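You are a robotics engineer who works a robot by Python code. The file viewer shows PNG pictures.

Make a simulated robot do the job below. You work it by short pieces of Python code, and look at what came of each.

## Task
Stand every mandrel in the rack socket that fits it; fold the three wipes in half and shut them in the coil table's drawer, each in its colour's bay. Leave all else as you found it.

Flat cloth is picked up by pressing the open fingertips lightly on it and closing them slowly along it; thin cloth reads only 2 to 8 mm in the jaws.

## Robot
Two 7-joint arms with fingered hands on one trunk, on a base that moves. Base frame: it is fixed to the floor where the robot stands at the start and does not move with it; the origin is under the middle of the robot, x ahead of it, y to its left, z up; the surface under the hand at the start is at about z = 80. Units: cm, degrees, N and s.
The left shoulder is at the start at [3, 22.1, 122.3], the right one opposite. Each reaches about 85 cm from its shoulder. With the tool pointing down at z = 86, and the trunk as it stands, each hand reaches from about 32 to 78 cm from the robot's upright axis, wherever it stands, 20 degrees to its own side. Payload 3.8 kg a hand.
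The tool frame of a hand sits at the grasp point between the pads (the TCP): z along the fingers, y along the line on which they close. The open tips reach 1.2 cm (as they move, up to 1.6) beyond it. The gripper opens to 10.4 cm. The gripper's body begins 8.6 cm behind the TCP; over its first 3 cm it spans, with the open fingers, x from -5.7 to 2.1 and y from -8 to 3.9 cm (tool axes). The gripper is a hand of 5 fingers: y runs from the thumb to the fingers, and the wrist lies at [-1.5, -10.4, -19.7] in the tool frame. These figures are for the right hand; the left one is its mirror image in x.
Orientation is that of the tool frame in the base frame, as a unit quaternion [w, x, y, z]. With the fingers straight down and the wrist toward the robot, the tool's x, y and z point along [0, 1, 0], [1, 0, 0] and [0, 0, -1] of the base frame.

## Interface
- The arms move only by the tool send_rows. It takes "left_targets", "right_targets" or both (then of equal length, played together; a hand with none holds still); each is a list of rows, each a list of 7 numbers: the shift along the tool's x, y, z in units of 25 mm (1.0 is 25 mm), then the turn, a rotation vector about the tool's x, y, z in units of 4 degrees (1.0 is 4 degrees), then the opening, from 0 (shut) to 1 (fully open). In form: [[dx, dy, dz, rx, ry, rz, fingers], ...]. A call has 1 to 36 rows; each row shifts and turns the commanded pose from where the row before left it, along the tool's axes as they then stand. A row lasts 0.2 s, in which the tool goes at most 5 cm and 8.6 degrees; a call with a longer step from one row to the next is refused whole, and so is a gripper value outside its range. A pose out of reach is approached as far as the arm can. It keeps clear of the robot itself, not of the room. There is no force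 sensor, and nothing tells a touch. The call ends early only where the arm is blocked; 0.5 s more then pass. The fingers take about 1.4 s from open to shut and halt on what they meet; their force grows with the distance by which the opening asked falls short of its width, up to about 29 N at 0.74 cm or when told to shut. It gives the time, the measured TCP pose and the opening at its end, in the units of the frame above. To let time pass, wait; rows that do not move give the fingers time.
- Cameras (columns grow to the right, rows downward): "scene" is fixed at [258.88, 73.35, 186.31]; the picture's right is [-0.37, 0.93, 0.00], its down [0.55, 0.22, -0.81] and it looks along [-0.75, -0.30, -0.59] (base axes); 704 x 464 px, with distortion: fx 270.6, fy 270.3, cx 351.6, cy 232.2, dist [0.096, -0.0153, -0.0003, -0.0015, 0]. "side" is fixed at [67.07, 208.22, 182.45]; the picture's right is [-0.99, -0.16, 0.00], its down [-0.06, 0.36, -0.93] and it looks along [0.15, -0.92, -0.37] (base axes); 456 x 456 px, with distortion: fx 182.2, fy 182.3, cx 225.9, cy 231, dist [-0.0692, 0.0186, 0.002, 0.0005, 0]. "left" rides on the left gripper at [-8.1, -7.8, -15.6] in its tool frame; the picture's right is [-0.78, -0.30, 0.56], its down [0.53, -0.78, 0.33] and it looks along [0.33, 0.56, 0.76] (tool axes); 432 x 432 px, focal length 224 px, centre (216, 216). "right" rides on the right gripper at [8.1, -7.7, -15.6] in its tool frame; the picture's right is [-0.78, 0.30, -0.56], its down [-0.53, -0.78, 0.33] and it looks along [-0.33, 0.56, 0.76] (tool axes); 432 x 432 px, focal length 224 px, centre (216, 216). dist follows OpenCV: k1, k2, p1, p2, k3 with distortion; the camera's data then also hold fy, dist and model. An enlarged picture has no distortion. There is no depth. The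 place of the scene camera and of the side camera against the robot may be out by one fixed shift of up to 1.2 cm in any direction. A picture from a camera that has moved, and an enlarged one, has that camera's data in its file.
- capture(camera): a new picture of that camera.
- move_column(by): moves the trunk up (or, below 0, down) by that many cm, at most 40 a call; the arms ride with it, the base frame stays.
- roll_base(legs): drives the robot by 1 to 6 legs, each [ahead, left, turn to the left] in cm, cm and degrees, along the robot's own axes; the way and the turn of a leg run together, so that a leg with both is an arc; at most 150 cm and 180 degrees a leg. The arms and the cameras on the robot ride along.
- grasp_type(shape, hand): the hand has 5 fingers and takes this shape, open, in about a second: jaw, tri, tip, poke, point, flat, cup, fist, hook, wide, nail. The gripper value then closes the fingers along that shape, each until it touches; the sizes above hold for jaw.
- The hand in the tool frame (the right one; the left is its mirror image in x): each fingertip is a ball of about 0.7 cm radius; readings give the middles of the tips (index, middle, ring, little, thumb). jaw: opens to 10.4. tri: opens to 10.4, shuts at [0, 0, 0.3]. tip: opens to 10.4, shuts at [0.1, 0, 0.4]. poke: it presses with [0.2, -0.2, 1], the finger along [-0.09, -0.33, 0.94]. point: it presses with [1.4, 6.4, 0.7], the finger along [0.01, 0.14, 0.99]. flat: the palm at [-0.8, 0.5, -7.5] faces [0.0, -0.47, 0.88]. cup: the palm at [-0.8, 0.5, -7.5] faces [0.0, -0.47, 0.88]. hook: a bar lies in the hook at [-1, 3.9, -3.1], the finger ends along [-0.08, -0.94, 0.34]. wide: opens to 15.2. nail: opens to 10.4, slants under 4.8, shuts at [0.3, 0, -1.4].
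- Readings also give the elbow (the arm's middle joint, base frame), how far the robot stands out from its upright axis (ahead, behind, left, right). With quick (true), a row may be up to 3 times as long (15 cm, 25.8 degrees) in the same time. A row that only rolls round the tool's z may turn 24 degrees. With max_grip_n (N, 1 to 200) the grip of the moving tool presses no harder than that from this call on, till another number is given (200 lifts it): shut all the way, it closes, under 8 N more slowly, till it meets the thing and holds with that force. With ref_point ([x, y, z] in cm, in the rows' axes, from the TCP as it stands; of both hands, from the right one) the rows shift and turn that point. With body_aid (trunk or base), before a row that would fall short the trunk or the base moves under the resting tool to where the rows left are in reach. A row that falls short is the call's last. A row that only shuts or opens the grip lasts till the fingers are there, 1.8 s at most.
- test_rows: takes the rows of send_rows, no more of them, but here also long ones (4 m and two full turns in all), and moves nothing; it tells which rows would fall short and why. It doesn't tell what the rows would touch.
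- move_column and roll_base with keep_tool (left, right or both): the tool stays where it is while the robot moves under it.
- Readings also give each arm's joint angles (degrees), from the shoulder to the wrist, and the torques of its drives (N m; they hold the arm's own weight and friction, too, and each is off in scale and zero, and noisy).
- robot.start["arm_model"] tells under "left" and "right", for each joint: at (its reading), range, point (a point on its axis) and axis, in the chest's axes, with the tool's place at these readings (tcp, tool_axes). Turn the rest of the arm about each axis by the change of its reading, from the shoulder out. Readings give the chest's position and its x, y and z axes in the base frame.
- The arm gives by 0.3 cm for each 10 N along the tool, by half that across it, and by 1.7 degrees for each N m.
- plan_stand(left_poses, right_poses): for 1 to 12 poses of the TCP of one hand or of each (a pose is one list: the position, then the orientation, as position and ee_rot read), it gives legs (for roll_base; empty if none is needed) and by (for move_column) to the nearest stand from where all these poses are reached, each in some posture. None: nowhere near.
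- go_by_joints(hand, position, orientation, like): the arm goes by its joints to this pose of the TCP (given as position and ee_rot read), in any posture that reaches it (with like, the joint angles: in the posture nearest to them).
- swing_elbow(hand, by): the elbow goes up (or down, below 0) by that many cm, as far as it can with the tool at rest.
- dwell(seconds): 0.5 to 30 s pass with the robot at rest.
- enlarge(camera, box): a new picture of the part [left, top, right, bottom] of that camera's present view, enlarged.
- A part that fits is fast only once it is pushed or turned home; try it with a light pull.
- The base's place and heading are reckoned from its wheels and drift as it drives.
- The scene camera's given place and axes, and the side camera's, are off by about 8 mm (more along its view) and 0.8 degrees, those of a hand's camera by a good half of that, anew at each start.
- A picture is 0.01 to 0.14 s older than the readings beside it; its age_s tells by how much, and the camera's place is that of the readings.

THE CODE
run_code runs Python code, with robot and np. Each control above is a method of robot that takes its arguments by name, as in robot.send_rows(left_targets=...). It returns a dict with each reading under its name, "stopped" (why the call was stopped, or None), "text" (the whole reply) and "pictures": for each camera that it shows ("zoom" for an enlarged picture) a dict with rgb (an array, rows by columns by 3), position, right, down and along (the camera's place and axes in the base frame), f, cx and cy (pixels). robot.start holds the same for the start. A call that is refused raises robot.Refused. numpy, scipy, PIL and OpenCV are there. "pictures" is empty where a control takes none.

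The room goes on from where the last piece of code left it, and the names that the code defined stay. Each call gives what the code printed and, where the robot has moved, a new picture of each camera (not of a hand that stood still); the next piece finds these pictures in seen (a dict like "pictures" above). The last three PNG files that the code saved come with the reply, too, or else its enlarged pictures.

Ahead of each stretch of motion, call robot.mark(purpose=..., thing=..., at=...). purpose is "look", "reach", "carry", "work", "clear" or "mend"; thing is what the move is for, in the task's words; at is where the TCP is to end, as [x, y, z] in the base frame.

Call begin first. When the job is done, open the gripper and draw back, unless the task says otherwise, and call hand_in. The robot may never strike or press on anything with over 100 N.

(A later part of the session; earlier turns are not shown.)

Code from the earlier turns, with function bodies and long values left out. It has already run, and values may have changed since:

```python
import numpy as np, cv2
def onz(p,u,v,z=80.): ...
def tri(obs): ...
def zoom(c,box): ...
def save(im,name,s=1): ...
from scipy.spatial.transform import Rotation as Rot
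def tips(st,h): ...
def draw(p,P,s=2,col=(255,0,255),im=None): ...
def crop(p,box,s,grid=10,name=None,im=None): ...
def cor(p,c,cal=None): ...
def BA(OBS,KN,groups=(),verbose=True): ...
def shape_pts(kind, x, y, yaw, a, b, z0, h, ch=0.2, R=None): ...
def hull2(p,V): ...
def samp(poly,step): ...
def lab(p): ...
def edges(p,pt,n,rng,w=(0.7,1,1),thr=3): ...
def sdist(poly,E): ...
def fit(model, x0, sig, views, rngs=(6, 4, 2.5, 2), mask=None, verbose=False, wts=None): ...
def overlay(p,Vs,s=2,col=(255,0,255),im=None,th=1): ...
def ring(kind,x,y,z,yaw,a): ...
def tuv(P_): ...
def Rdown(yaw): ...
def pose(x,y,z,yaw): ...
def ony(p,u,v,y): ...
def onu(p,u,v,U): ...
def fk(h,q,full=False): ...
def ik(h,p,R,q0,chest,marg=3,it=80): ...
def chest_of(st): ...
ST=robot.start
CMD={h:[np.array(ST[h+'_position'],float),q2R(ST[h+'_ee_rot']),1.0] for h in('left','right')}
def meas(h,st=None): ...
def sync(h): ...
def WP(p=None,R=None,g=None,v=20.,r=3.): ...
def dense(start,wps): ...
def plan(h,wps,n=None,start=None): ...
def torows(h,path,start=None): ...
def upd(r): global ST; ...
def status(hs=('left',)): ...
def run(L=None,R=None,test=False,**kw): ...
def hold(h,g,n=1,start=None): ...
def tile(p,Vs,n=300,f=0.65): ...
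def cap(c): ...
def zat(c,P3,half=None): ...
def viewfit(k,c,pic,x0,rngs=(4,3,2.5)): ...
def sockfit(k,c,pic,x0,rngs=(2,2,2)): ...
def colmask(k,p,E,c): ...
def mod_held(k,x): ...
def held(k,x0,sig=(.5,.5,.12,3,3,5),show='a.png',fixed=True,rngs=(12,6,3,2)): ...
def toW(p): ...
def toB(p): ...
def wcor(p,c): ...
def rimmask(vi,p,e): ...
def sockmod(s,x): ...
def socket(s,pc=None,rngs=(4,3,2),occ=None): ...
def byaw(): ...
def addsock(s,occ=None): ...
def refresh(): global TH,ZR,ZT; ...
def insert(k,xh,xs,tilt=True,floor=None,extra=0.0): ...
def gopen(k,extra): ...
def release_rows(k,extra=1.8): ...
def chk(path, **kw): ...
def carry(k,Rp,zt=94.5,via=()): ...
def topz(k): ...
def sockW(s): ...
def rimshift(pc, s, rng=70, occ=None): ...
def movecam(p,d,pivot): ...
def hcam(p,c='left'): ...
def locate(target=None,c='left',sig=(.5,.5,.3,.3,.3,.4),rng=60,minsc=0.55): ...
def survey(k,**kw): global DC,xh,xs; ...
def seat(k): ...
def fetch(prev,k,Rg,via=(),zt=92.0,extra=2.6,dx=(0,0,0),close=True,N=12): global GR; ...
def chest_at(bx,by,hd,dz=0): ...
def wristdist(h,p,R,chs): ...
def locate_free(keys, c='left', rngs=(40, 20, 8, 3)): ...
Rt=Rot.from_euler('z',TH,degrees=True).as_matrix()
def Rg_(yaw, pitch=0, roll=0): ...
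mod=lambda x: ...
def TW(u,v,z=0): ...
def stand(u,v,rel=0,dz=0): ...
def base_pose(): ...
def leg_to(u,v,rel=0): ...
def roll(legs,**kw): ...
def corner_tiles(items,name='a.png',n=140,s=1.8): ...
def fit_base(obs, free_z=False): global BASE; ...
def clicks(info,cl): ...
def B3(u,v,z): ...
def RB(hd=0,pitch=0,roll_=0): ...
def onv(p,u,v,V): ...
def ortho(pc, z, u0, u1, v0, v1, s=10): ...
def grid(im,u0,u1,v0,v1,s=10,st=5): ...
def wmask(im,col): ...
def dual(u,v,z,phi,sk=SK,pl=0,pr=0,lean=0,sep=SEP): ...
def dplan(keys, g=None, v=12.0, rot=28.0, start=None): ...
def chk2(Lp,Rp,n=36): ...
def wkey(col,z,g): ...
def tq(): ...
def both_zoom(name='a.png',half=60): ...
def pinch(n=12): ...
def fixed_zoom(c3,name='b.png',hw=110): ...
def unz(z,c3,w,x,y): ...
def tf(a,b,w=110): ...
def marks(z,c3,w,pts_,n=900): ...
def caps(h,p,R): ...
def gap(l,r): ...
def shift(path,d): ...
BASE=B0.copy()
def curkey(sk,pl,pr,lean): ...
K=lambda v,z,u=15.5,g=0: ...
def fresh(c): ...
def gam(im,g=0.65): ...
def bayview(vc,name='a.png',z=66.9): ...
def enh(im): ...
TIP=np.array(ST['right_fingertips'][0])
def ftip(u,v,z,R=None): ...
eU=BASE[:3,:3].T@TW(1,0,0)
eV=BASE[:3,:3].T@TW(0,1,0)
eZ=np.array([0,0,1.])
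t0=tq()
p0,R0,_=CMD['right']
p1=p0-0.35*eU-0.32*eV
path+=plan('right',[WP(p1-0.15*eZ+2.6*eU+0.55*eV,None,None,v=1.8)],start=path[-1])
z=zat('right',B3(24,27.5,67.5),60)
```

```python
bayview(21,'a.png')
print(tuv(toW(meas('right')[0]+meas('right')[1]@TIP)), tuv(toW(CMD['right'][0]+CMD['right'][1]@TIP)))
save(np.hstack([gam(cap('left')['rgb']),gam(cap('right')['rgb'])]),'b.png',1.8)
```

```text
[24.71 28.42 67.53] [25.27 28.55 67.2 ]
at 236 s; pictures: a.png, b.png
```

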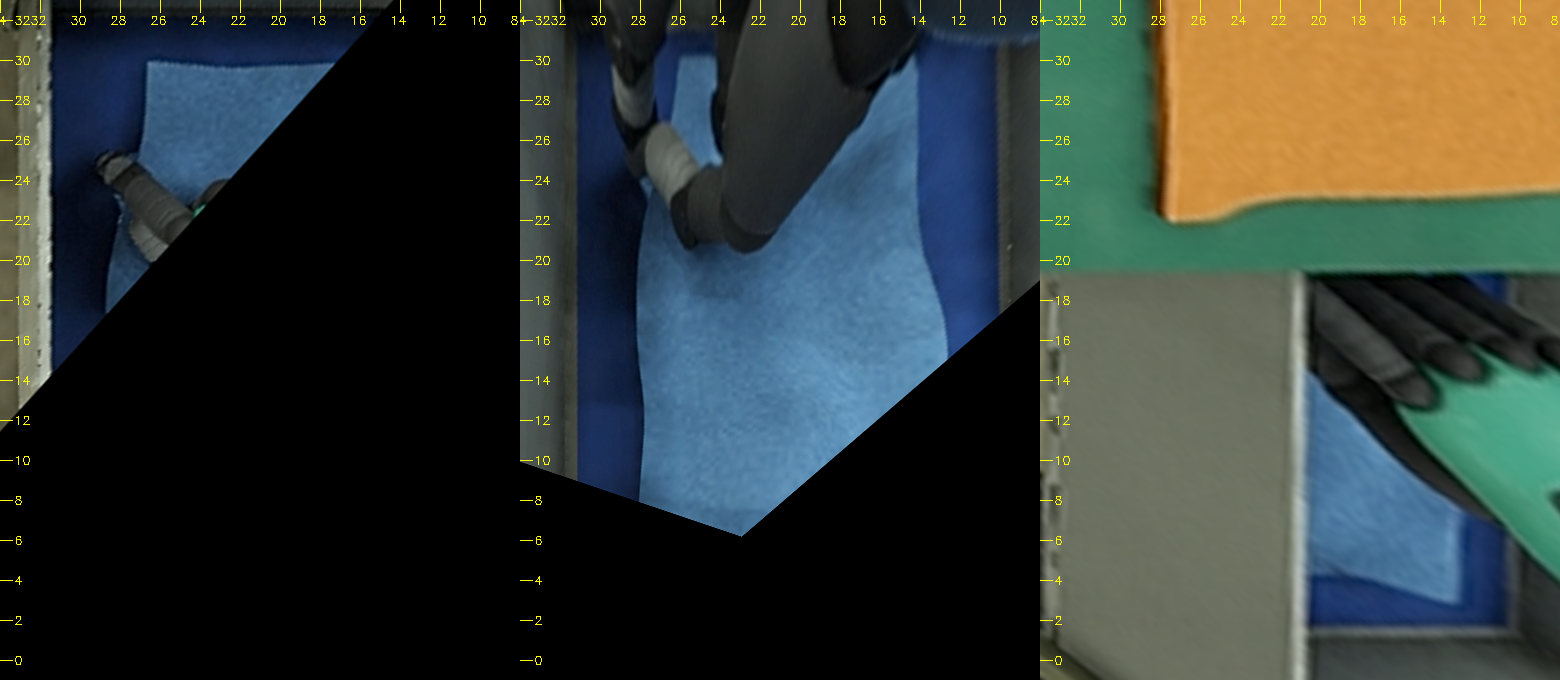

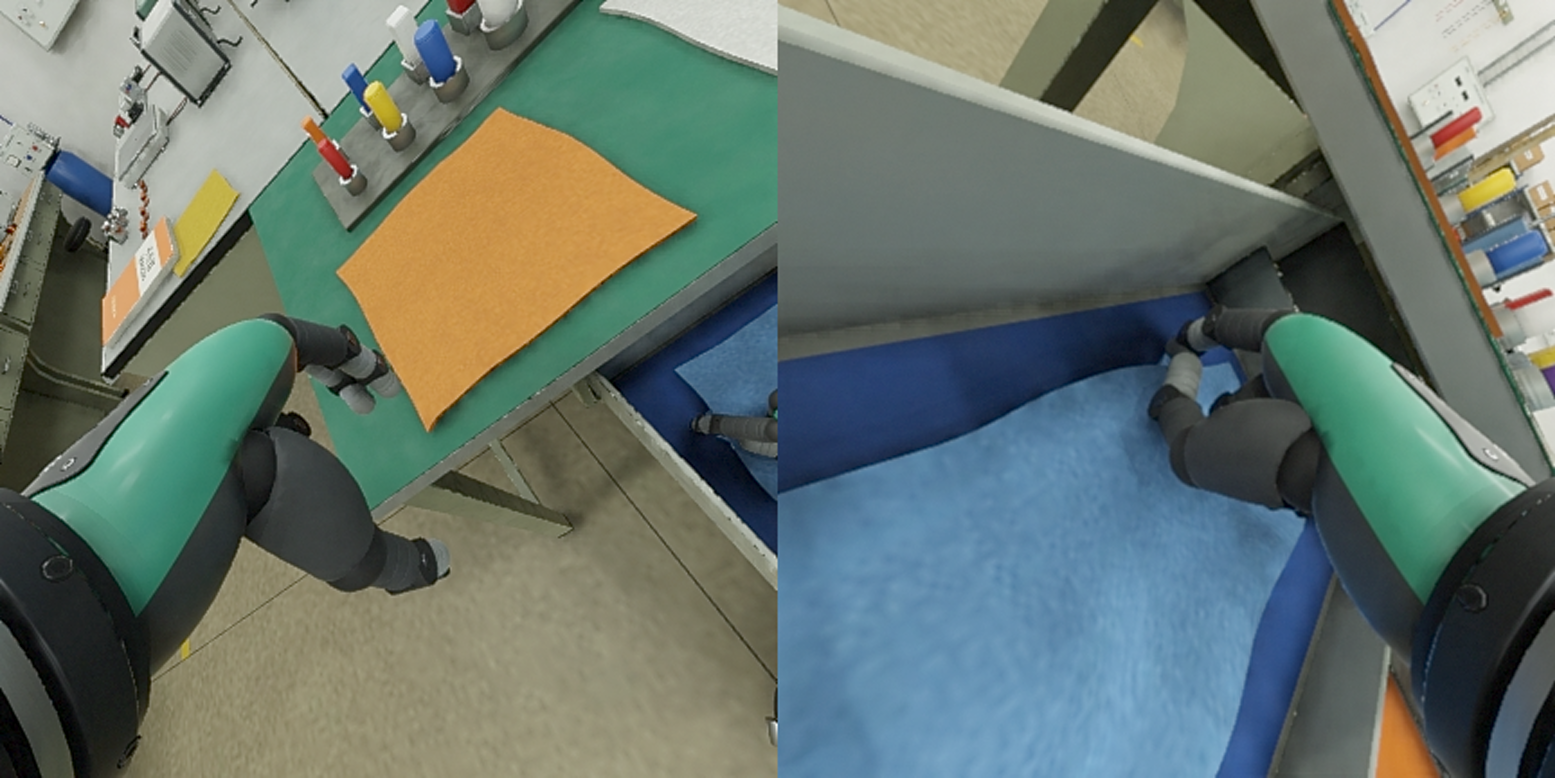

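```python
c3=TW(26,27,67)
zl=zat('left',toB(c3),36);zr=zat('right',toB(c3),45)
save(np.hstack([gam(zl['rgb']),gam(zr['rgb'])]),'a.png',1.8)
print(ST['time'],zl['rgb'].shape)
```

```text
235.6 (432, 432, 3)
at 236 s; pictures: a.png
```

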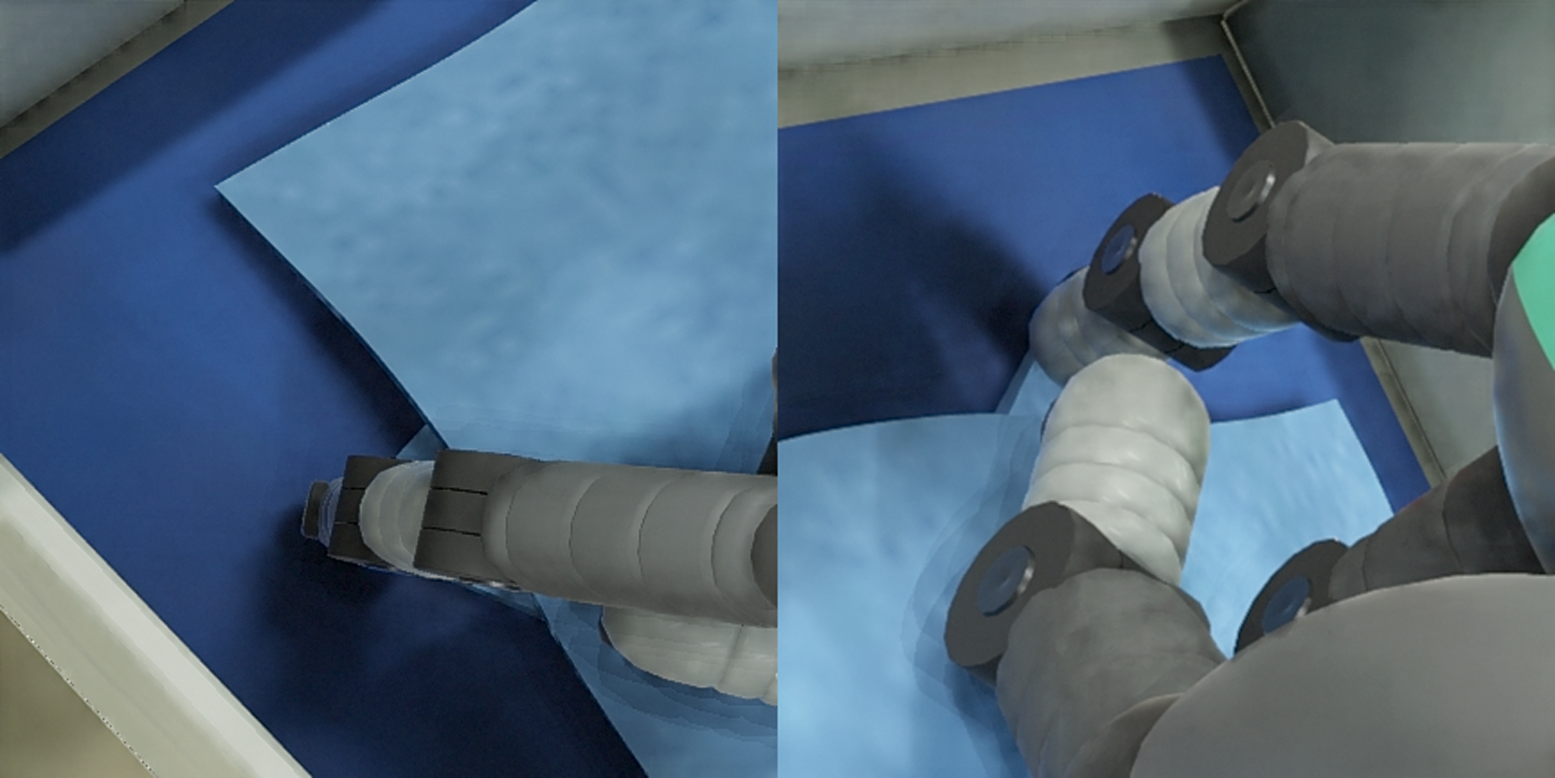

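```python
pl=hcam(zl,'left');pr=hcam(zr,'right')
X,r_=tri([(pl,216/1.8,187/1.8),(pr,(1338-778)/1.8,399/1.8)]);print(tuv(X),r_)
print('lower edge pts',tuv(onz(pl,398/1.8,455/1.8,66.7)),tuv(onz(pl,428/1.8,425/1.8,66.7)),tuv(onz(pl,440/1.8,580/1.8,66.7)),tuv(onz(pl,545/1.8,618/1.8,66.7)))
print(tuv(onz(pr,(1030-778)/1.8,345/1.8,66.7)),tuv(onz(pr,(995-778)/1.8,412/1.8,66.7)))
print(eU,tq()[1])
```

```text
[29.96 26.28 66.88] [np.float64(0.2780514667368362), np.float64(0.27805146673683584)]
lower edge pts [25.28 27.57 66.7 ] [25.42 27.   66.7 ] [23.58 28.4  66.7 ] [22.49 27.82 66.7 ]
[24.3  28.19 66.7 ] [23.14 27.62 66.7 ]
[0.97 0.23 0.  ] [ 8.6  -4.2   3.19  5.25 -0.25 -0.07 -0.27]
at 236 s; pictures: none, as the robot has not moved
```

```python
import glob,os
print(sorted(glob.glob('*.png'),key=os.path.getmtime))
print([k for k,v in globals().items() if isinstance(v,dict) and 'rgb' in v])
c3=TW(8,20,67)
fixed_zoom(c3,'b.png',110)
zr2=zat('right',toB(TW(10,24,67)),110)
save(gam(zr2['rgb']),'a.png',1.8)
```

```text
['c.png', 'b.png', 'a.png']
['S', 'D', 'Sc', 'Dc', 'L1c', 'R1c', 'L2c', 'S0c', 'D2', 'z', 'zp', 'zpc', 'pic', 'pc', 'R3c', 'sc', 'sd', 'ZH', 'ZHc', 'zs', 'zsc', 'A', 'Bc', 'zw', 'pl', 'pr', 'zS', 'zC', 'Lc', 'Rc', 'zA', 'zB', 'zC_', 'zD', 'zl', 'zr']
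at 236 s; pictures: b.png, a.png
```

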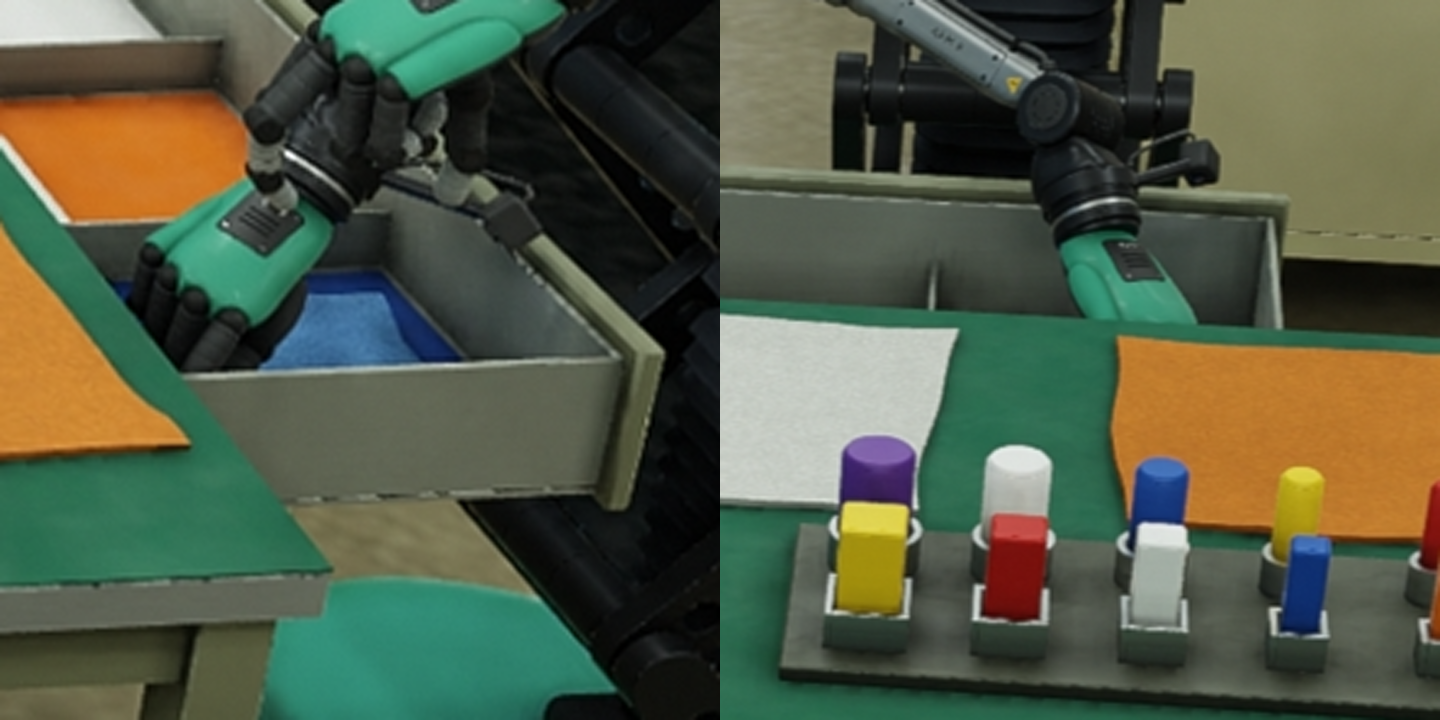

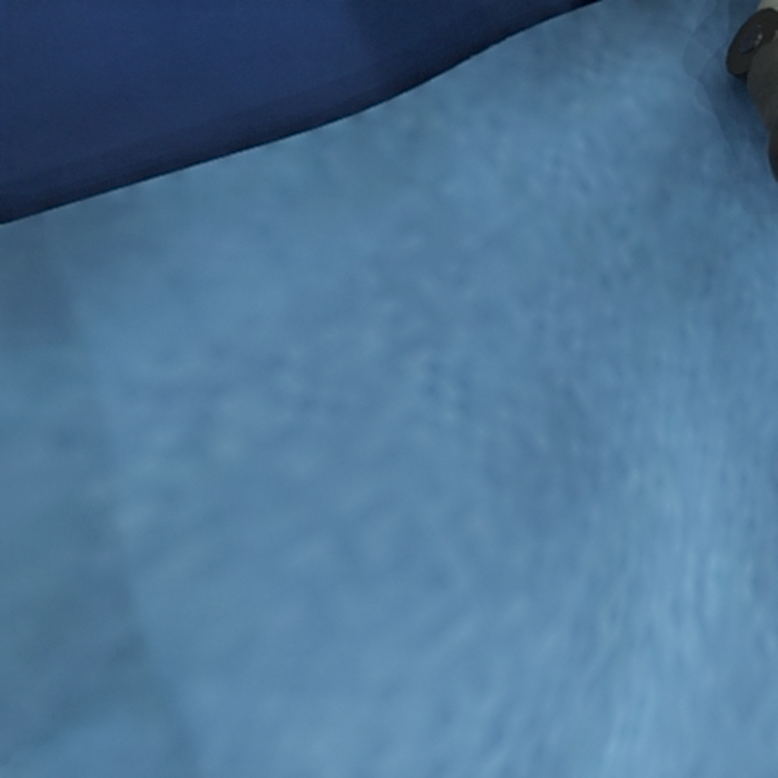

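```python
T=[cv2.resize(gam(globals()[k]['rgb']),(520,520)) for k in ['Lc','Rc','zA','zB','zC_','zD']]
save(np.vstack([np.hstack(T[:3]),np.hstack(T[3:])]),'a.png')
box=(-1,33,8,34)
T=[]
for k in ['Lc','Rc','zA','zB','zC_','zD']:
    q=globals()[k];print(k,tuv(q['position']),q['f'])
    T.append(grid(gam(ortho(q,66.9,*box,s=15),0.8),*box,s=15,st=2))
save(np.vstack([np.hstack(T[:3]),np.hstack(T[3:])]),'b.png')
```

```text
Lc [17.46 22.67 93.32] 224.1
Rc [12.96 16.03 89.22] 224.1
zA [ 15.26  13.33 100.36] 1210.4
zB [12.04  7.36 96.11] 1210.4
zC_ [ 15.26  13.33 100.36] 484.2
zD [12.04  7.36 96.11] 484.2
at 236 s; pictures: a.png, b.png
```

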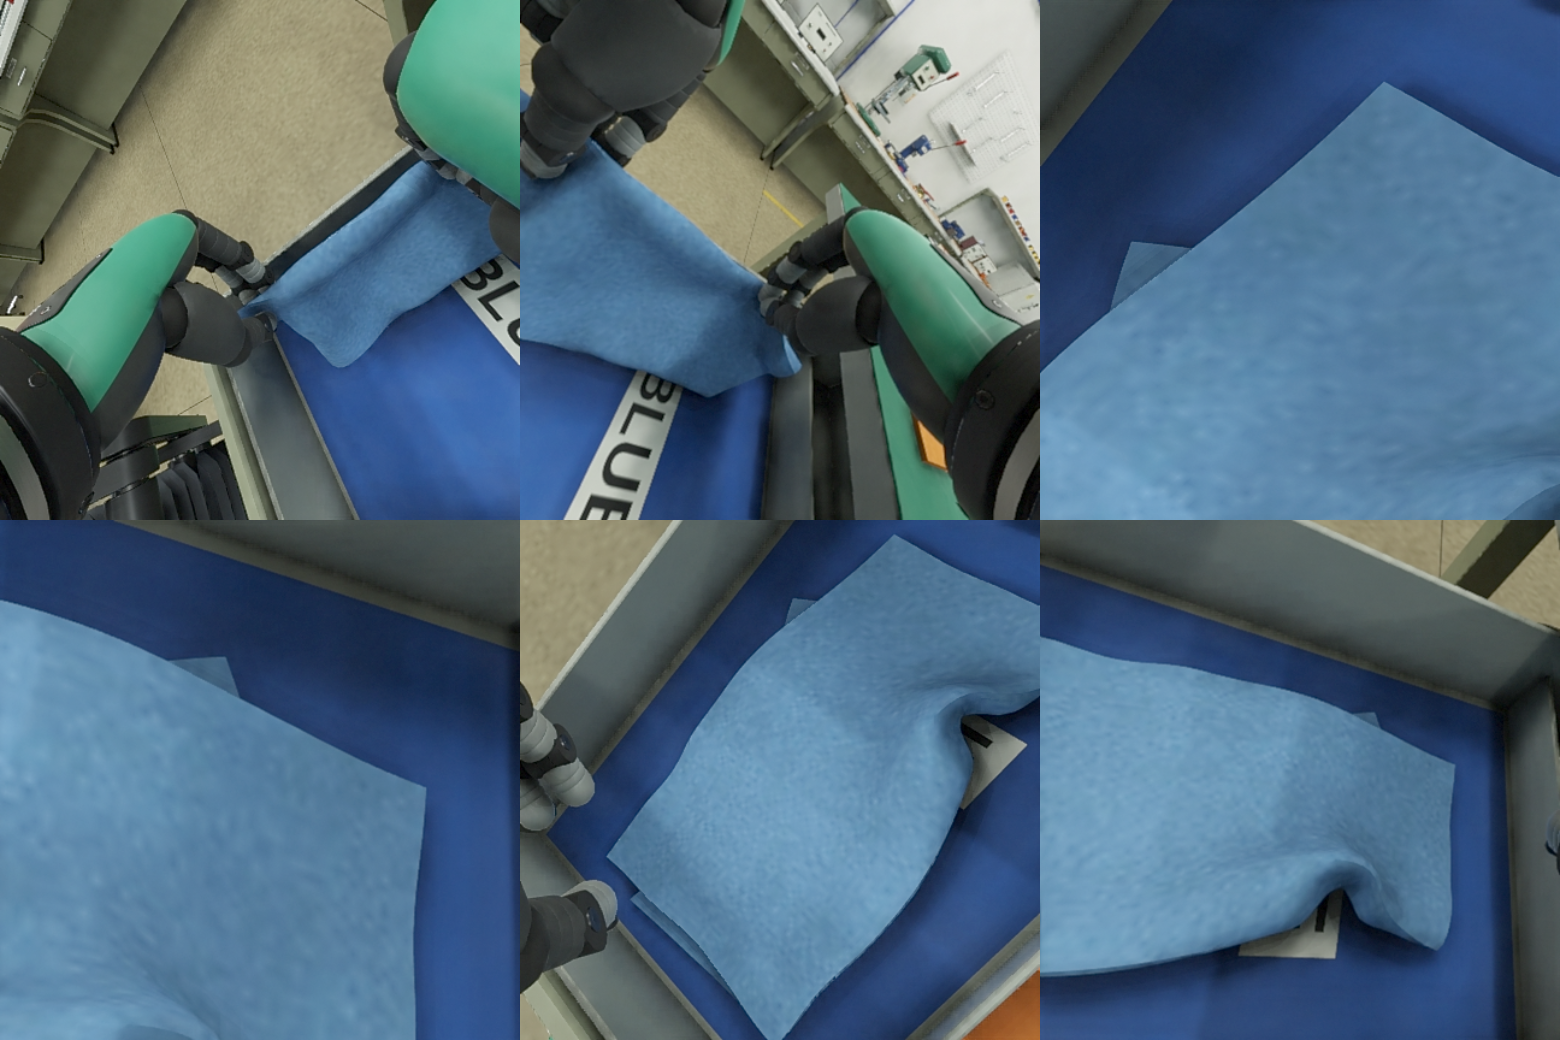

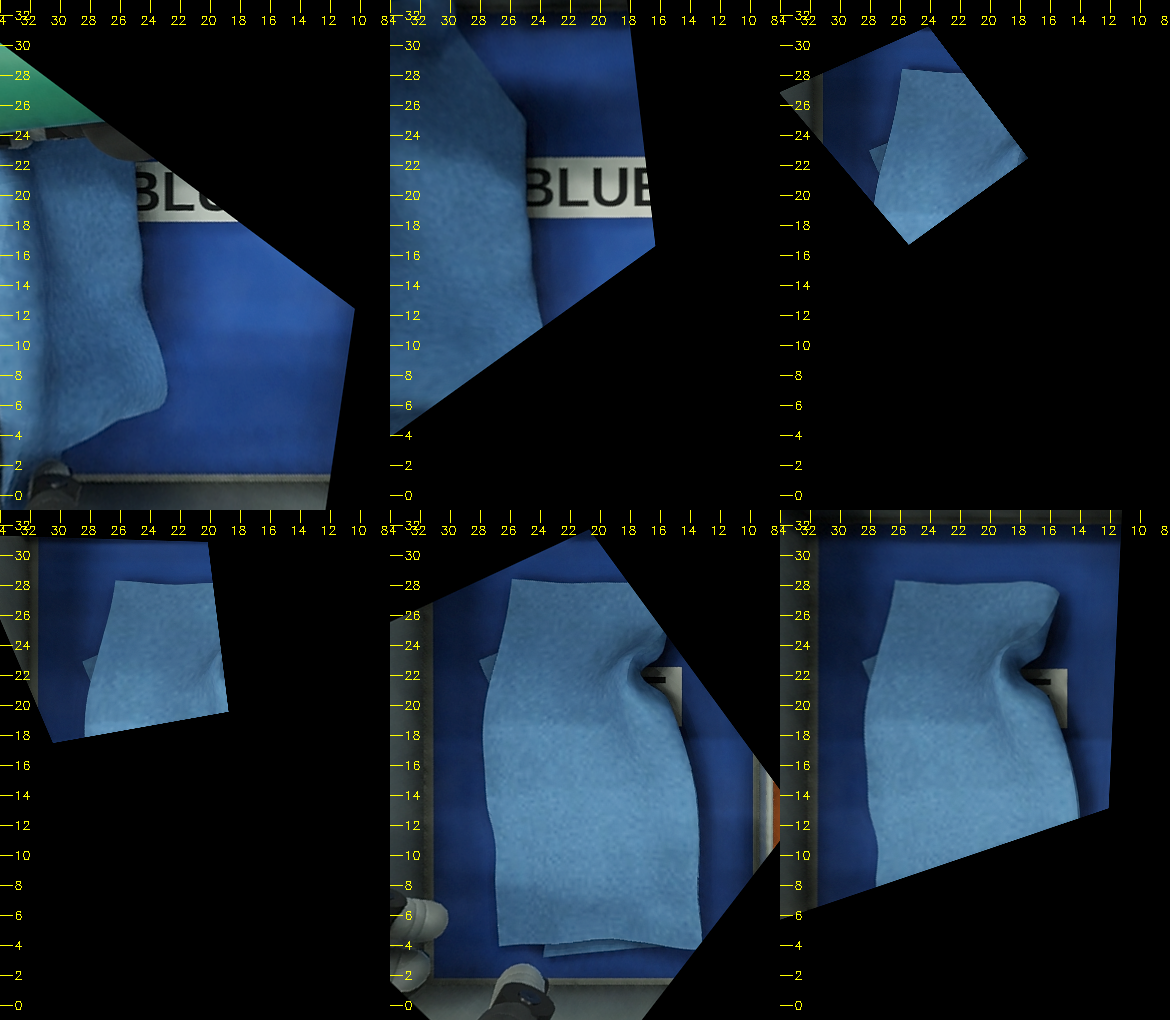

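```python
p0,R0,g0=CMD['right']
eUb=toB(TW(1,0,0))-toB(TW(0,0,0))
tgt=p0+1.5*eUb
robot.mark(purpose='mend',thing='blue wipe',at=[float(x) for x in tgt])
run(None,plan('right',[WP(tgt,R0,g0,v=3.)]))
status(('right',))
print(tuv(toW(meas('right')[0]+meas('right')[1]@TIP)),tq()[1])
c3=TW(27,27,67)
zl=zat('left',toB(c3),36);zr=zat('right',toB(c3),45)
save(np.hstack([gam(zl['rgb']),gam(zr['rgb'])]),'b.png',1.8)
bayview(21,'a.png')
```

```text
right p [15.74 27.99 66.63] err [-0.58 -0.09  0.23] rot err [ 0.57 -0.22 -0.08] w 0.0 q [17.9, -1.2, -51.4, 67.7, -18.6, -37.4, 27.5]
t 236.6 stopped None base [-25.75, 7.87, 12.9] chest [-26.71, 7.79, 122.48]
[26.19 28.58 67.5 ] [ 8.71 -3.64  3.4   5.8  -0.28 -0.06 -0.26]
at 237 s; pictures: scene, right, side, b.png, a.png
```

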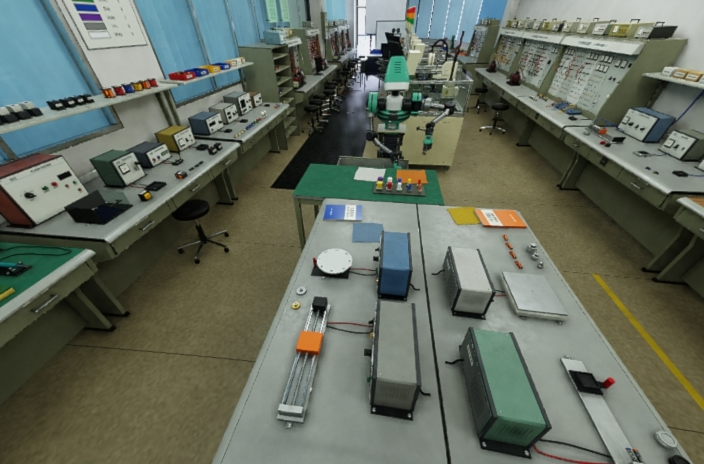

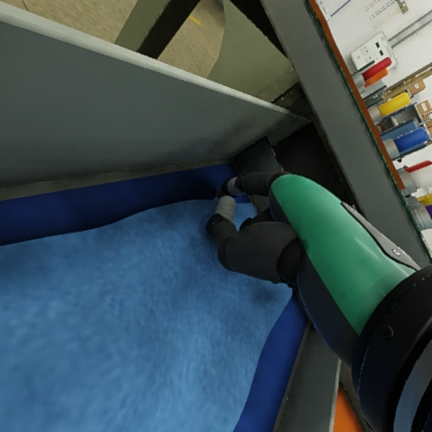

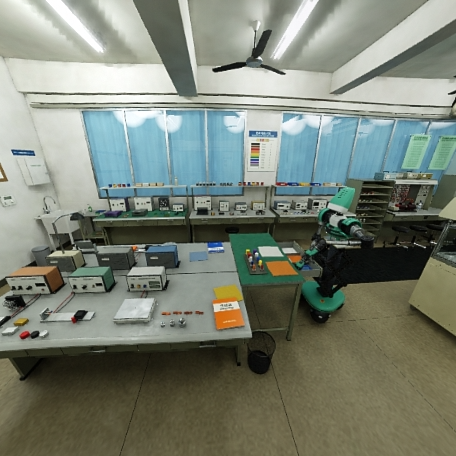

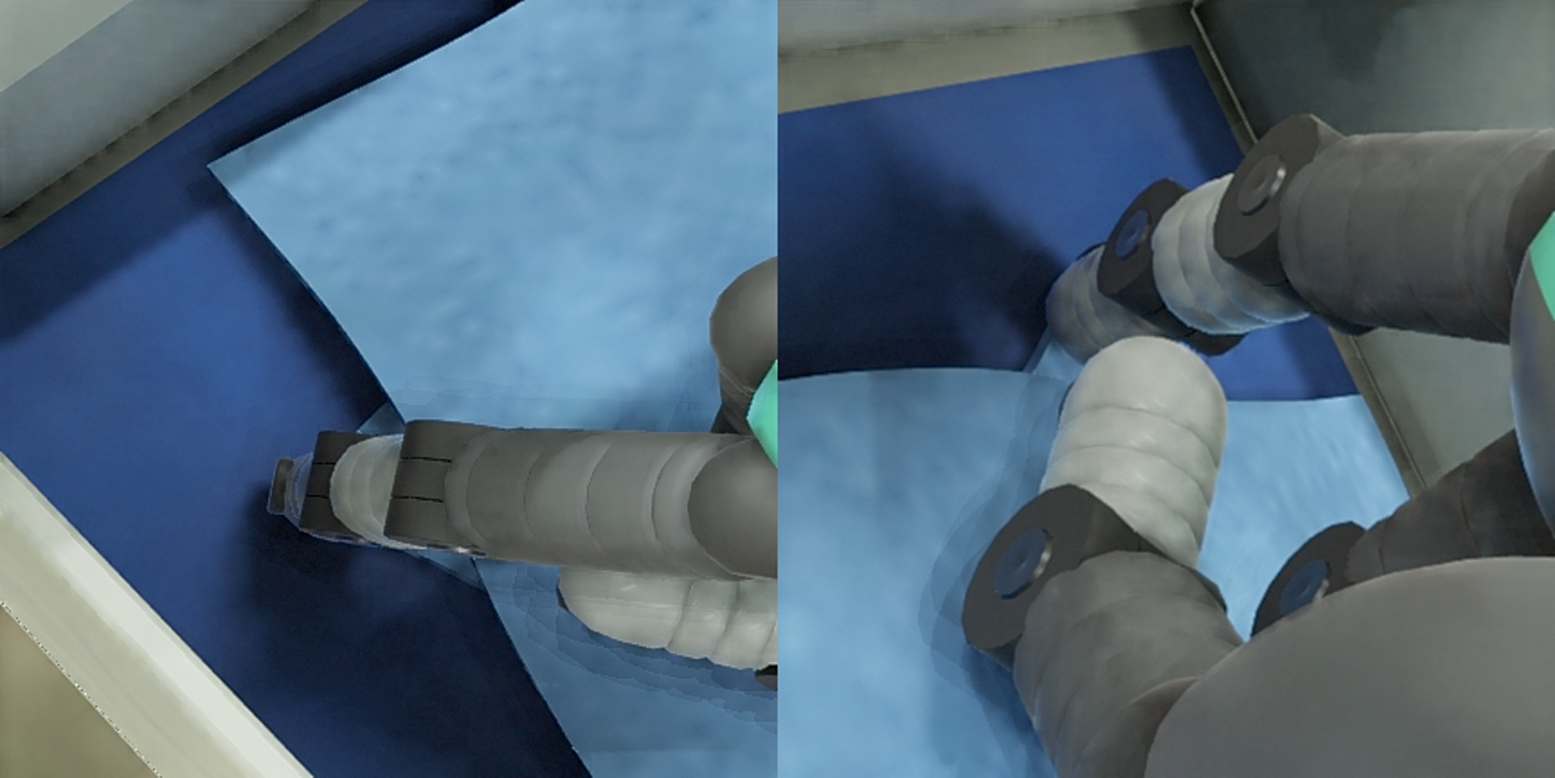

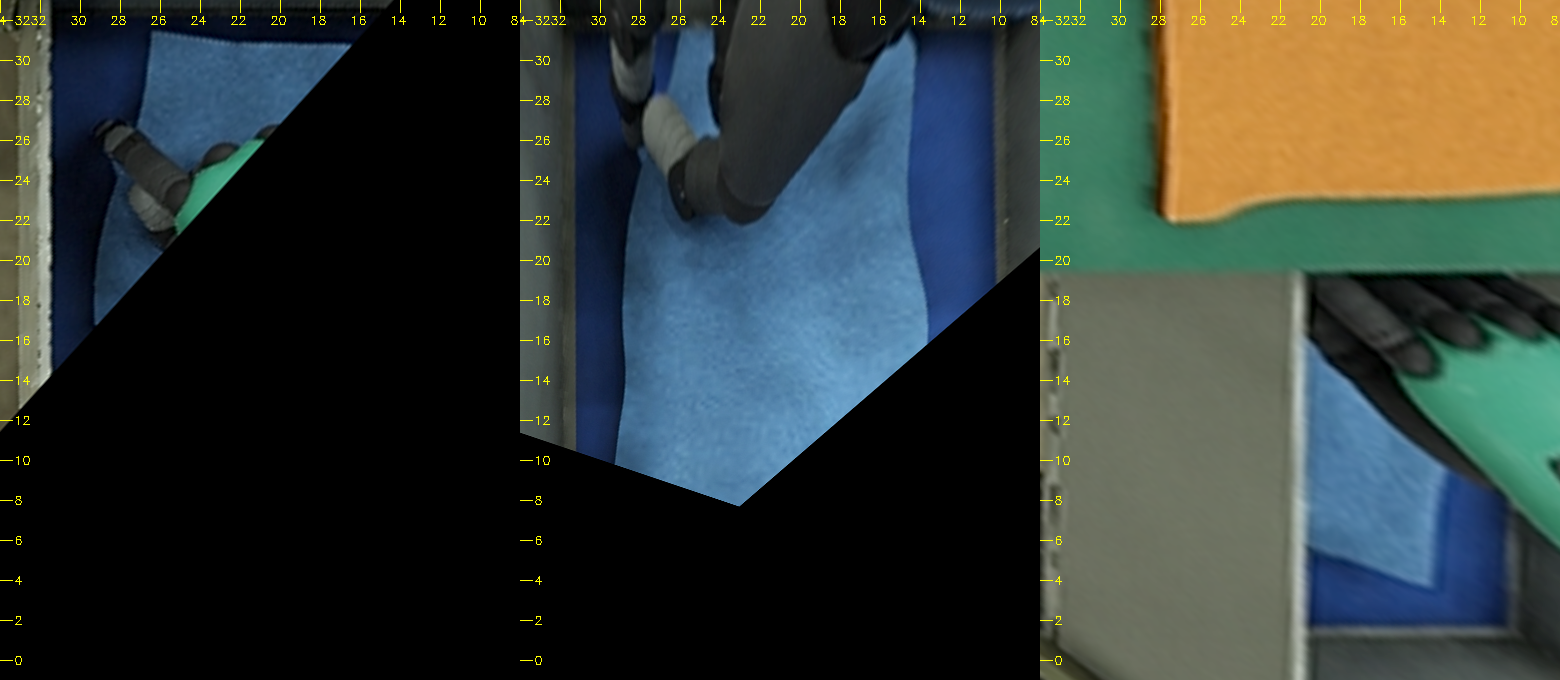

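```python
def caps2(h,p,R,g=0.):
    s=1 if h=='left' else -1
    C=[((-8.4,-8.3,-16.3),(-8.4,-8.3,-16.3),1.9),((-2,-7.2,-15),(-8,-8.2,-16.2),0.6),((-2,-8,-16.5),(-8,-9,-18),0.5),((1.5,-5,-13.3),(1.5,-10.4,-19.7),3.7),
       ((-0.8,2,-8),(0,-4,-12.5),2.0),((4.2,2,-8),(3,-4,-12.5),2.0),((-1,2.8,-7.5),(4.8,2.8,-7.5),1.6),((-1,3+3*g,-3.5),(4.8,3+3*g,-4),1.1),
       ((0,-4,-8),(0,-3.5-2.5*g,-4),1.8),((0,-3.5-2.5*g,-4),(0,-0.8-5.2*g,-0.5),1.0)]
    return [(p+R@(np.array(a)*[s,1,1]),p+R@(np.array(b)*[s,1,1]),r) for a,b,r in C]
def cloud(h,p,R,g=0.):
    t=np.linspace(0,1,7)[:,None];P_=[];r_=[]
    for a,b,r in caps2(h,p,R,g): P_.append(a+(b-a)*t);r_+= [r]*7
    return np.vstack(P_),np.array(r_)
def boxd(P_,lo,hi):
    return np.linalg.norm(np.maximum(np.maximum(np.array(lo)-P_,P_-np.array(hi)),0),axis=1)
WALLS={'left':((-0.7,31.8,60),(60,33.4,75.1)),'right':((-0.7,-37.6,60),(60,-36.1,75.1)),'front':((-0.7,-38.5,60),(1.6,34.5,76)),'table':((30,-60,76),(90,56,79.85)),'d1':((0,9.1,60),(33,9.8,70.4)),'d2':((0,-13.9,60),(33,-13.2,70.4))}
def toT(P_): return (P_@BASE[:3,:3].T+BASE[:3,3])@Rt
def wallgap(h,p,R,g=0.):
    P_,r_=cloud(h,p,R,g);T=toT(P_)
    return {k:round(float((boxd(T,*b)-r_).min()),1) for k,b in WALLS.items()}
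def gap2(l,r,gl=0.,gr=0.):
    A_,ra=cloud('left',l[0],l[1],gl);B_,rb=cloud('right',r[0],r[1],gr)
    return (np.linalg.norm(A_[:,None]-B_[None],axis=2)-ra[:,None]-rb[None]).min()
pr_,Rr_=meas('right')
print('right wrist',toT(pr_+Rr_@[-1.5,-10.4,-19.7]),'cam',toT(pr_+Rr_@[8.4,-8.3,-16.3]),'elbow',toT(np.array(ST['right_elbow'])),'L elbow',toT(np.array(ST['left_elbow'])))
res=[]
for hd in range(-120,21,10):
    for pt in range(-30,31,10):
        for ro in range(-30,41,10):
            R=RB(hd,pt,ro);m=9;
            for q in((9.5,23.5),(6.3,22.3)):
                p=B3(*q,68.0);w=wallgap('left',p,R);g_=gap2((p,R),(pr_,Rr_));m=min(m,g_,w['left'],w['front'])
            res.append((round(m,1),hd,pt,ro,round(g_,1),w['left'],w['front']))
res.sort(reverse=True)
for r in res[:25]: print(r)
print(tuv(toW(B3(0,0,0)+RB(0,0,20)[:,2])),tuv(toW(B3(0,0,0)+RB(0,20,0)[:,2])))
```

```text
right wrist [ 9.81 17.75 84.53] cam [ 6.87 26.89 79.87] elbow [-11.92  -5.63  94.35] L elbow [-12.1   63.88 121.71]
(np.float64(-0.8), -60, 20, 10, np.float64(-0.8), -0.4, 0.5)
(np.float64(-0.9), -80, 20, 0, np.float64(-0.9), -0.0, 1.7)
(np.float64(-1.0), -50, 20, 10, np.float64(-0.3), -0.4, -0.8)
(np.float64(-1.0), -50, 0, 30, np.float64(-1.0), 0.0, 2.2)
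(-1.1, 20, 10, -20, np.float64(0.2), 4.8, -1.1)
(-1.1, 20, 10, -30, np.float64(1.1), 5.7, -1.1)
(-1.1, 0, 0, -20, np.float64(0.6), 5.3, -1.1)
(-1.1, 0, 0, -30, np.float64(1.0), 6.2, -1.1)
(np.float64(-1.1), -50, -20, -30, np.float64(1.1), 7.4, -1.1)
(np.float64(-1.1), -70, 20, 10, np.float64(-1.1), -0.4, 2.0)
(np.float64(-1.1), -70, 20, 0, np.float64(-0.9), -0.0, 0.4)
(np.float64(-1.1), -110, 20, -10, np.float64(-1.0), 0.1, 0.9)
(np.float64(-1.2), -30, 10, 20, np.float64(-1.1), 0.2, -0.4)
(-1.2, -50, 20, 20, np.float64(-0.7), -1.2, 0.1)
(-1.2, -60, 20, 20, np.float64(-0.8), -1.2, 1.8)
(-1.2, -60, 10, 30, np.float64(-0.2), -1.1, 2.6)
(np.float64(-1.2), -60, 0, 30, np.float64(-0.4), 0.2, 2.9)
(-1.2, -70, 20, 20, np.float64(-0.7), -1.2, 2.6)
(np.float64(-1.2), -100, 20, -10, np.float64(-1.2), 0.0, 0.7)
(np.float64(-1.2), -120, 20, -10, np.float64(-1.1), 0.2, 1.0)
(np.float64(-1.3), 20, 0, -10, np.float64(-0.6), 3.6, -0.4)
(np.float64(-1.3), 10, 0, -20, np.float64(0.4), 4.8, -0.6)
(np.float64(-1.3), 10, 0, -30, np.float64(1.0), 5.8, -0.3)
(-1.3, -40, 20, 20, np.float64(-0.4), -1.2, -1.3)
(-1.3, -40, 20, 10, np.float64(0.1), -0.4, -1.3)
[ 0.   -0.34 -0.94] [ 0.34 -0.   -0.94]
at 237 s; pictures: none, as the robot has not moved
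```

```python
print(ST['right_fingertips'],ST['left_fingertips'],TIP)
tipB=CMD['right'][0]+CMD['right'][1]@TIP
def cloudP(p,R):
    P_,r_=cloud('right',p,R,0.)
    keep=np.ones(len(r_),bool)
    t=np.linspace(0,1,7)[:,None]
    a=p+R@TIP;b=p+R@[1.2,5.5,-7]
    return np.vstack([P_,a+(b-a)*t]),np.r_[r_,[0.9]*7]
FT=np.array(ST['right_fingertips'])
out=[]
for hd in (45,55,65,75,85):
  for pt in (0,8):
    for ro in (5,10,15,20,25,30):
        R=RB(hd,pt,ro);p=tipB-R@TIP;P_,r_=cloudP(p,R);T=toT(P_)
        wt=float((boxd(T,*WALLS['table'])-r_).min());zt=toT(p+FT@R.T)[:,2]
        if wt<0.3: continue
        best=(-9,)
        for h2 in range(-100,1,10):
            for p2 in range(-20,21,10):
                for r2 in range(-10,31,10):
                    R2=RB(h2,p2,r2);m=9
                    for q in((10,23),(6.8,21.8)):
                        pp=B3(*q,68.0);A_,ra=cloud('left',pp,R2);TA=toT(A_)
                        g_=(np.linalg.norm(A_[:,None]-P_[None],axis=2)-ra[:,None]-r_[None]).min()
                        m=min(m,g_,(boxd(TA,*WALLS['left'])-ra).min(),(boxd(TA,*WALLS['front'])-ra).min())
                    if m>best[0]: best=(round(float(m),1),h2,p2,r2)
        print(hd,pt,ro,'table',round(wt,1),'tips z',zt.round(1),best)
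```

```text
[[1.38, 6.26, -0.02], [-0.88, -0.7, -5.67], [-2.46, -0.92, -6.36], [-3.7, -1.04, -6.6], [1.67, 3.12, -2.73]] [[-0.88, 4.3, 0.39], [0.77, 4.3, 0.39], [2.56, -0.67, -5.58], [3.59, -0.87, -6.23], [0.07, -4.44, 0.25]] [ 1.38  6.48 -0.14]
45 0 5 table 0.5 tips z [67.1 72.9 73.7 74.1 69.8] (1.3, -70, 10, 0)
45 0 10 table 0.9 tips z [67.1 73.  74.  74.4 69.7] (0.3, -60, 10, 10)
45 0 15 table 1.4 tips z [67.1 73.1 74.2 74.8 69.6] (-0.0, -90, 20, 0)
45 0 20 table 1.9 tips z [67.1 73.2 74.4 75.  69.5] (-0.7, -60, 20, 10)
45 0 25 table 2.5 tips z [67.1 73.2 74.5 75.2 69.4] (-1.1, -60, 10, 30)
45 0 30 table 2.9 tips z [67.1 73.1 74.5 75.3 69.3] (-1.2, -60, 10, 30)
45 8 5 table 1.5 tips z [67.1 71.9 72.6 73.  69.3] (0.3, -50, -10, 30)
45 8 10 table 1.8 tips z [67.1 72.  72.9 73.3 69.2] (-0.1, -60, 0, 30)
45 8 15 table 2.3 tips z [67.1 72.1 73.1 73.6 69.1] (-0.3, -60, 0, 30)
45 8 20 table 2.8 tips z [67.1 72.1 73.3 73.9 69. ] (-0.7, -50, 0, 30)
45 8 25 table 3.4 tips z [67.1 72.1 73.4 74.1 68.9] (-1.2, -50, 10, 30)
45 8 30 table 3.8 tips z [67.1 72.1 73.4 74.2 68.8] (-1.7, -50, 10, 30)
55 0 15 table 0.4 tips z [67.1 73.1 74.2 74.8 69.6] (0.5, -60, 10, 10)
55 0 20 table 1.0 tips z [67.1 73.2 74.4 75.  69.5] (0.0, -60, 0, 30)
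55 0 25 table 1.7 tips z [67.1 73.2 74.5 75.2 69.4] (-0.1, -40, -20, 30)
55 0 30 table 2.3 tips z [67.1 73.1 74.5 75.3 69.3] (-0.5, -50, -10, 30)
55 8 5 table 0.5 tips z [67.1 71.9 72.6 73.  69.3] (1.4, -50, -20, 30)
55 8 10 table 0.7 tips z [67.1 72.  72.9 73.3 69.2] (1.0, -40, -20, 30)
55 8 15 table 1.2 tips z [67.1 72.1 73.1 73.6 69.1] (0.8, -40, -20, 30)
55 8 20 table 1.8 tips z [67.1 72.1 73.3 73.9 69. ] (0.2, -50, -10, 30)
55 8 25 table 2.4 tips z [67.1 72.1 73.4 74.1 68.9] (-0.2, -40, -10, 30)
55 8 30 table 3.0 tips z [67.1 72.1 73.4 74.2 68.8] (-0.7, -50, 0, 30)
65 0 25 table 0.9 tips z [67.1 73.2 74.5 75.2 69.4] (1.0, -40, -20, 30)
65 0 30 table 1.7 tips z [67.1 73.1 74.5 75.3 69.3] (0.5, -40, -20, 30)
65 8 20 table 0.7 tips z [67.1 72.1 73.3 73.9 69. ] (1.1, -20, -20, 20)
65 8 25 table 1.5 tips z [67.1 72.1 73.4 74.1 68.9] (0.9, -20, -20, 20)
65 8 30 table 2.2 tips z [67.1 72.1 73.4 74.2 68.8] (0.5, -10, -20, 20)
75 0 30 table 1.0 tips z [67.1 73.1 74.5 75.3 69.3] (1.2, -20, -20, 20)
75 8 25 table 0.5 tips z [67.1 72.1 73.4 74.1 68.9] (1.8, -30, -20, 20)
75 8 30 table 1.3 tips z [67.1 72.1 73.4 74.2 68.8] (1.6, -10, -20, 10)
85 8 30 table 0.4 tips z [67.1 72.1 73.4 74.2 68.8] (2.4, -80, 0, 0)
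at 237 s; pictures: none, as the robot has not moved
```

```python
from scipy.optimize import minimize
DR=np.array([-3.4,-1.0])
def clear(x,verbose=False):
    hd,pt,ro,h2,p2,r2,u,v=x
    R=RB(hd,pt,ro);p=tipB-R@TIP;P_,r_=cloudP(p,R);T=toT(P_)
    c=[float((boxd(T,*WALLS['table'])-r_).min())+0.4]
    R2=RB(h2,p2,r2)
    for q in((u,v),(u+DR[0],v+DR[1])):
        pp=B3(*q,68.0);A_,ra=cloud('left',pp,R2);TA=toT(A_)
        c+=[(np.linalg.norm(A_[:,None]-P_[None],axis=2)-ra[:,None]-r_[None]).min(),(boxd(TA,*WALLS['left'])-ra).min(),(boxd(TA,*WALLS['front'])-ra).min()]
    if verbose: print(np.round(c,2))
    return min(c)
best=None
for x0 in ([45,4,3,-70,10,0,10,23],[50,6,3,-70,0,0,10,23],[48,8,0,-80,5,0,10,23]):
    s=minimize(lambda x:-clear(x)+0.002*abs(x[0]-35)+0.01*abs(x[4])+0.01*abs(x[5]),x0,method='Powell',bounds=[(35,60),(0,10),(-5,15),(-85,-40),(-10,15),(-10,15),(9,12),(22,24.5)])
    print(s.x.round(1));clear(s.x,True)
clear([46,6,0,-72,6,0,10.5,23],True)
clear([44,6,-2,-75,6,0,10.5,23],True)
```

```text
[ 45.8   4.5   2.6 -74.9   9.6  -0.    9.5  23.6]
[1.31 1.41 1.31 4.71 1.31 1.82 1.31]
[ 48.2  10.   -4.7 -76.5  -0.    0.    9.5  23.9]
[1.73 1.93 2.29 5.17 1.73 3.28 1.77]
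[ 47.1   9.2  -3.5 -74.3  -0.2  -0.    9.7  24.5]
[1.78 1.78 1.78 5.18 1.78 2.77 1.78]
[1.43 0.93 2.35 5.44 1.05 2.8  2.21]
[1.64 1.11 2.35 5.44 1.1  2.79 2.45]
at 237 s; pictures: none, as the robot has not moved
```

```python
Rr2=RB(47,7,-3);pr2=tipB-Rr2@TIP
RL=RB(-74,2,0)
PR_,rr_=cloudP(pr2,Rr2)
def lclear(p,R,g=0.):
    A_,ra=cloud('left',p,R,g);TA=toT(A_)
    return np.round([(np.linalg.norm(A_[:,None]-PR_[None],axis=2)-ra[:,None]-rr_[None]).min()]+[(boxd(TA,*WALLS[k])-ra).min() for k in('left','front','table')],1)
Lp=plan('left',[WP(B3(10,33,83),RB(-68,2,0),0.05,v=20,r=4),WP(B3(9.8,27.5,75),RL,0.0,v=12,r=3),WP(B3(9.8,24.6,70.5),RL,0.0,v=8,r=1.5),WP(B3(10,23.5,67.9),RL,0.0,v=4)])
for p,R,g in Lp: print(toT(p).round(1),round(g,2),lclear(p,R,g))
Rp=[]
for t in np.linspace(0,1,7)[1:]:
    s_=t*t*(3-2*t);R=RB(35+12*s_,8-s_,10-13*s_);Rp.append((tipB-R@TIP,R,1.0))
print(chk2(Lp+[(B3(6.6,22.5,67.9),RL,0.)],Rp))
print(np.degrees(Rot.from_matrix(RB(35,8,10)@CMD['right'][1].T).magnitude()))
```

```text
[24.4 43.6 93.6] 0.68 [25.3 20.8 26.6 16.2]
[23.3 42.7 92.7] 0.63 [24.2 19.8 25.3 15.5]
[21.6 41.5 91.5] 0.55 [22.4 18.3 23.4 14.7]
[19.9 40.2 90.2] 0.48 [20.5 16.7 21.4 13.9]
[18.2 39.  89. ] 0.4 [18.3 15.  19.4 13.3]
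[16.4 37.7 87.7] 0.33 [15.5 13.4 17.4 13. ]
[14.7 36.4 86.4] 0.25 [13.  11.7 15.4 13. ]
[13.  35.2 85.2] 0.18 [10.6 10.  13.3 13.5]
[11.3 33.9 83.9] 0.1 [ 8.6  8.4 11.3 14.2]
[10.2 32.1 81.7] 0.05 [ 6.1  6.   9.2 14.4]
[ 9.9 30.6 79.6] 0.03 [ 4.1  3.9  7.9 14. ]
[ 9.9 29.3 77.6] 0.02 [ 2.8  2.4  7.2 13.7]
[ 9.8 28.  75.7] 0.01 [ 1.6  2.   6.2 13.6]
[ 9.8 26.9 74.1] 0.0 [ 0.4  1.4  5.6 13.4]
[ 9.8 26.  72.6] 0.0 [-0.1  0.9  5.4 13.3]
[ 9.8 25.1 71.3] 0.0 [-0.   1.4  5.4 13.3]
[ 9.8 24.5 70.2] 0.0 [ 0.4  1.8  5.3 13.2]
[ 9.9 24.1 69.3] 0.0 [ 0.9  2.1  5.4 13.2]
[ 9.9 23.8 68.6] 0.0 [ 1.3  2.3  5.4 13.1]
[10.  23.5 67.9] 0.0 [ 1.7  2.4  5.4 13.1]
True
2.2851193843097984e-15
at 237 s; pictures: scene, side
```

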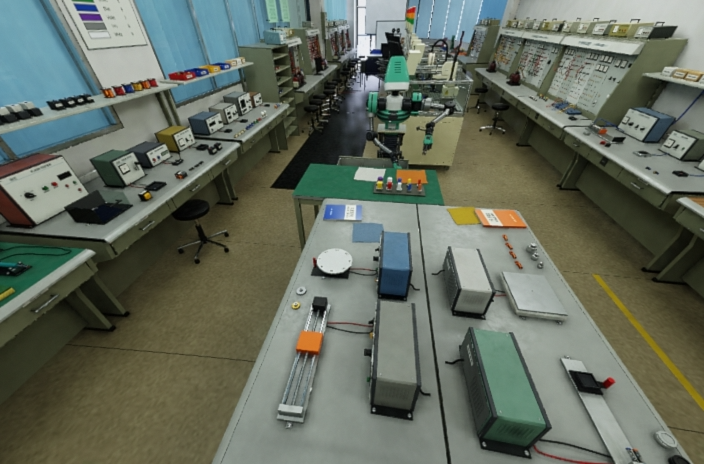

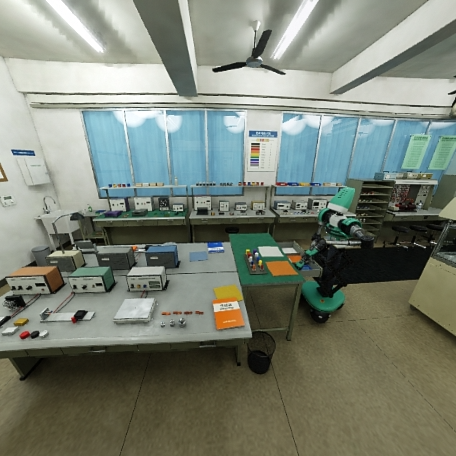

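```python
Rr2=RB(51,9,-4);pr2=tipB-Rr2@TIP
PR_,rr_=cloudP(pr2-0.5*eUb,Rr2);print('table',(boxd(toT(PR_),*WALLS['table'])-rr_).min())
for z in (77,75,73,71.5,70,68):
    b=max((lclear(B3(u,v,z),RB(-74,pt,0)).min(),u,v,pt) for u in (8,9,10) for v in np.arange(23,31,0.5) for pt in (0,5,10))
    print(z,b)
Lp=plan('left',[WP(B3(10,34,83),RB(-68,2,0),0.05,v=20,r=4),WP(B3(9.5,28,75.5),RL,0.0,v=12,r=3),WP(B3(9.5,25.2,71),RL,0.0,v=8,r=1.5),WP(B3(9.8,24,67.9),RL,0.0,v=4)])
for p,R,g in Lp[8:]: print(toT(p).round(1),round(g,2),lclear(p,R,g))
print(lclear(B3(6.4,23,67.9),RL))
```

```text
table 1.2885926051787124
77 (np.float64(3.3), 8, np.float64(27.0), 10)
75 (np.float64(2.4), 8, np.float64(27.0), 0)
73 (np.float64(1.3), 9, np.float64(25.5), 5)
71.5 (np.float64(1.3), 9, np.float64(24.5), 10)
70 (np.float64(1.6), 8, np.float64(24.5), 0)
68 (np.float64(2.7), 8, np.float64(23.5), 0)
[11.6 35.1 84.2] 0.12 [11.5  8.9 11.8 14.1]
[10.3 33.4 82.2] 0.06 [ 9.2  6.7  9.6 14.5]
[ 9.8 31.7 80.2] 0.03 [ 7.1  4.5  8.2 14.2]
[ 9.7 30.3 78.4] 0.02 [ 5.4  2.8  7.3 14. ]
[ 9.6 28.9 76.6] 0.01 [ 4.2  1.9  6.4 13.9]
[ 9.5 27.7 74.9] 0.0 [ 2.9  1.8  5.7 13.8]
[ 9.5 26.8 73.5] 0.0 [ 1.9  0.9  5.2 13.6]
[ 9.5 25.9 72.2] 0.0 [ 1.4  0.8  5.1 13.6]
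[ 9.5 25.3 71. ] 0.0 [ 1.3  1.2  5.1 13.6]
[ 9.6 24.8 70. ] 0.0 [ 1.5  1.5  5.1 13.5]
[ 9.7 24.5 69.3] 0.0 [ 1.8  1.6  5.1 13.4]
[ 9.7 24.3 68.6] 0.0 [ 2.1  1.8  5.2 13.4]
[ 9.8 24.  67.9] 0.0 [ 2.5  1.9  5.2 13.3]
[ 2.5  2.9  1.8 16.7]
at 237 s; pictures: none, as the robot has not moved
```

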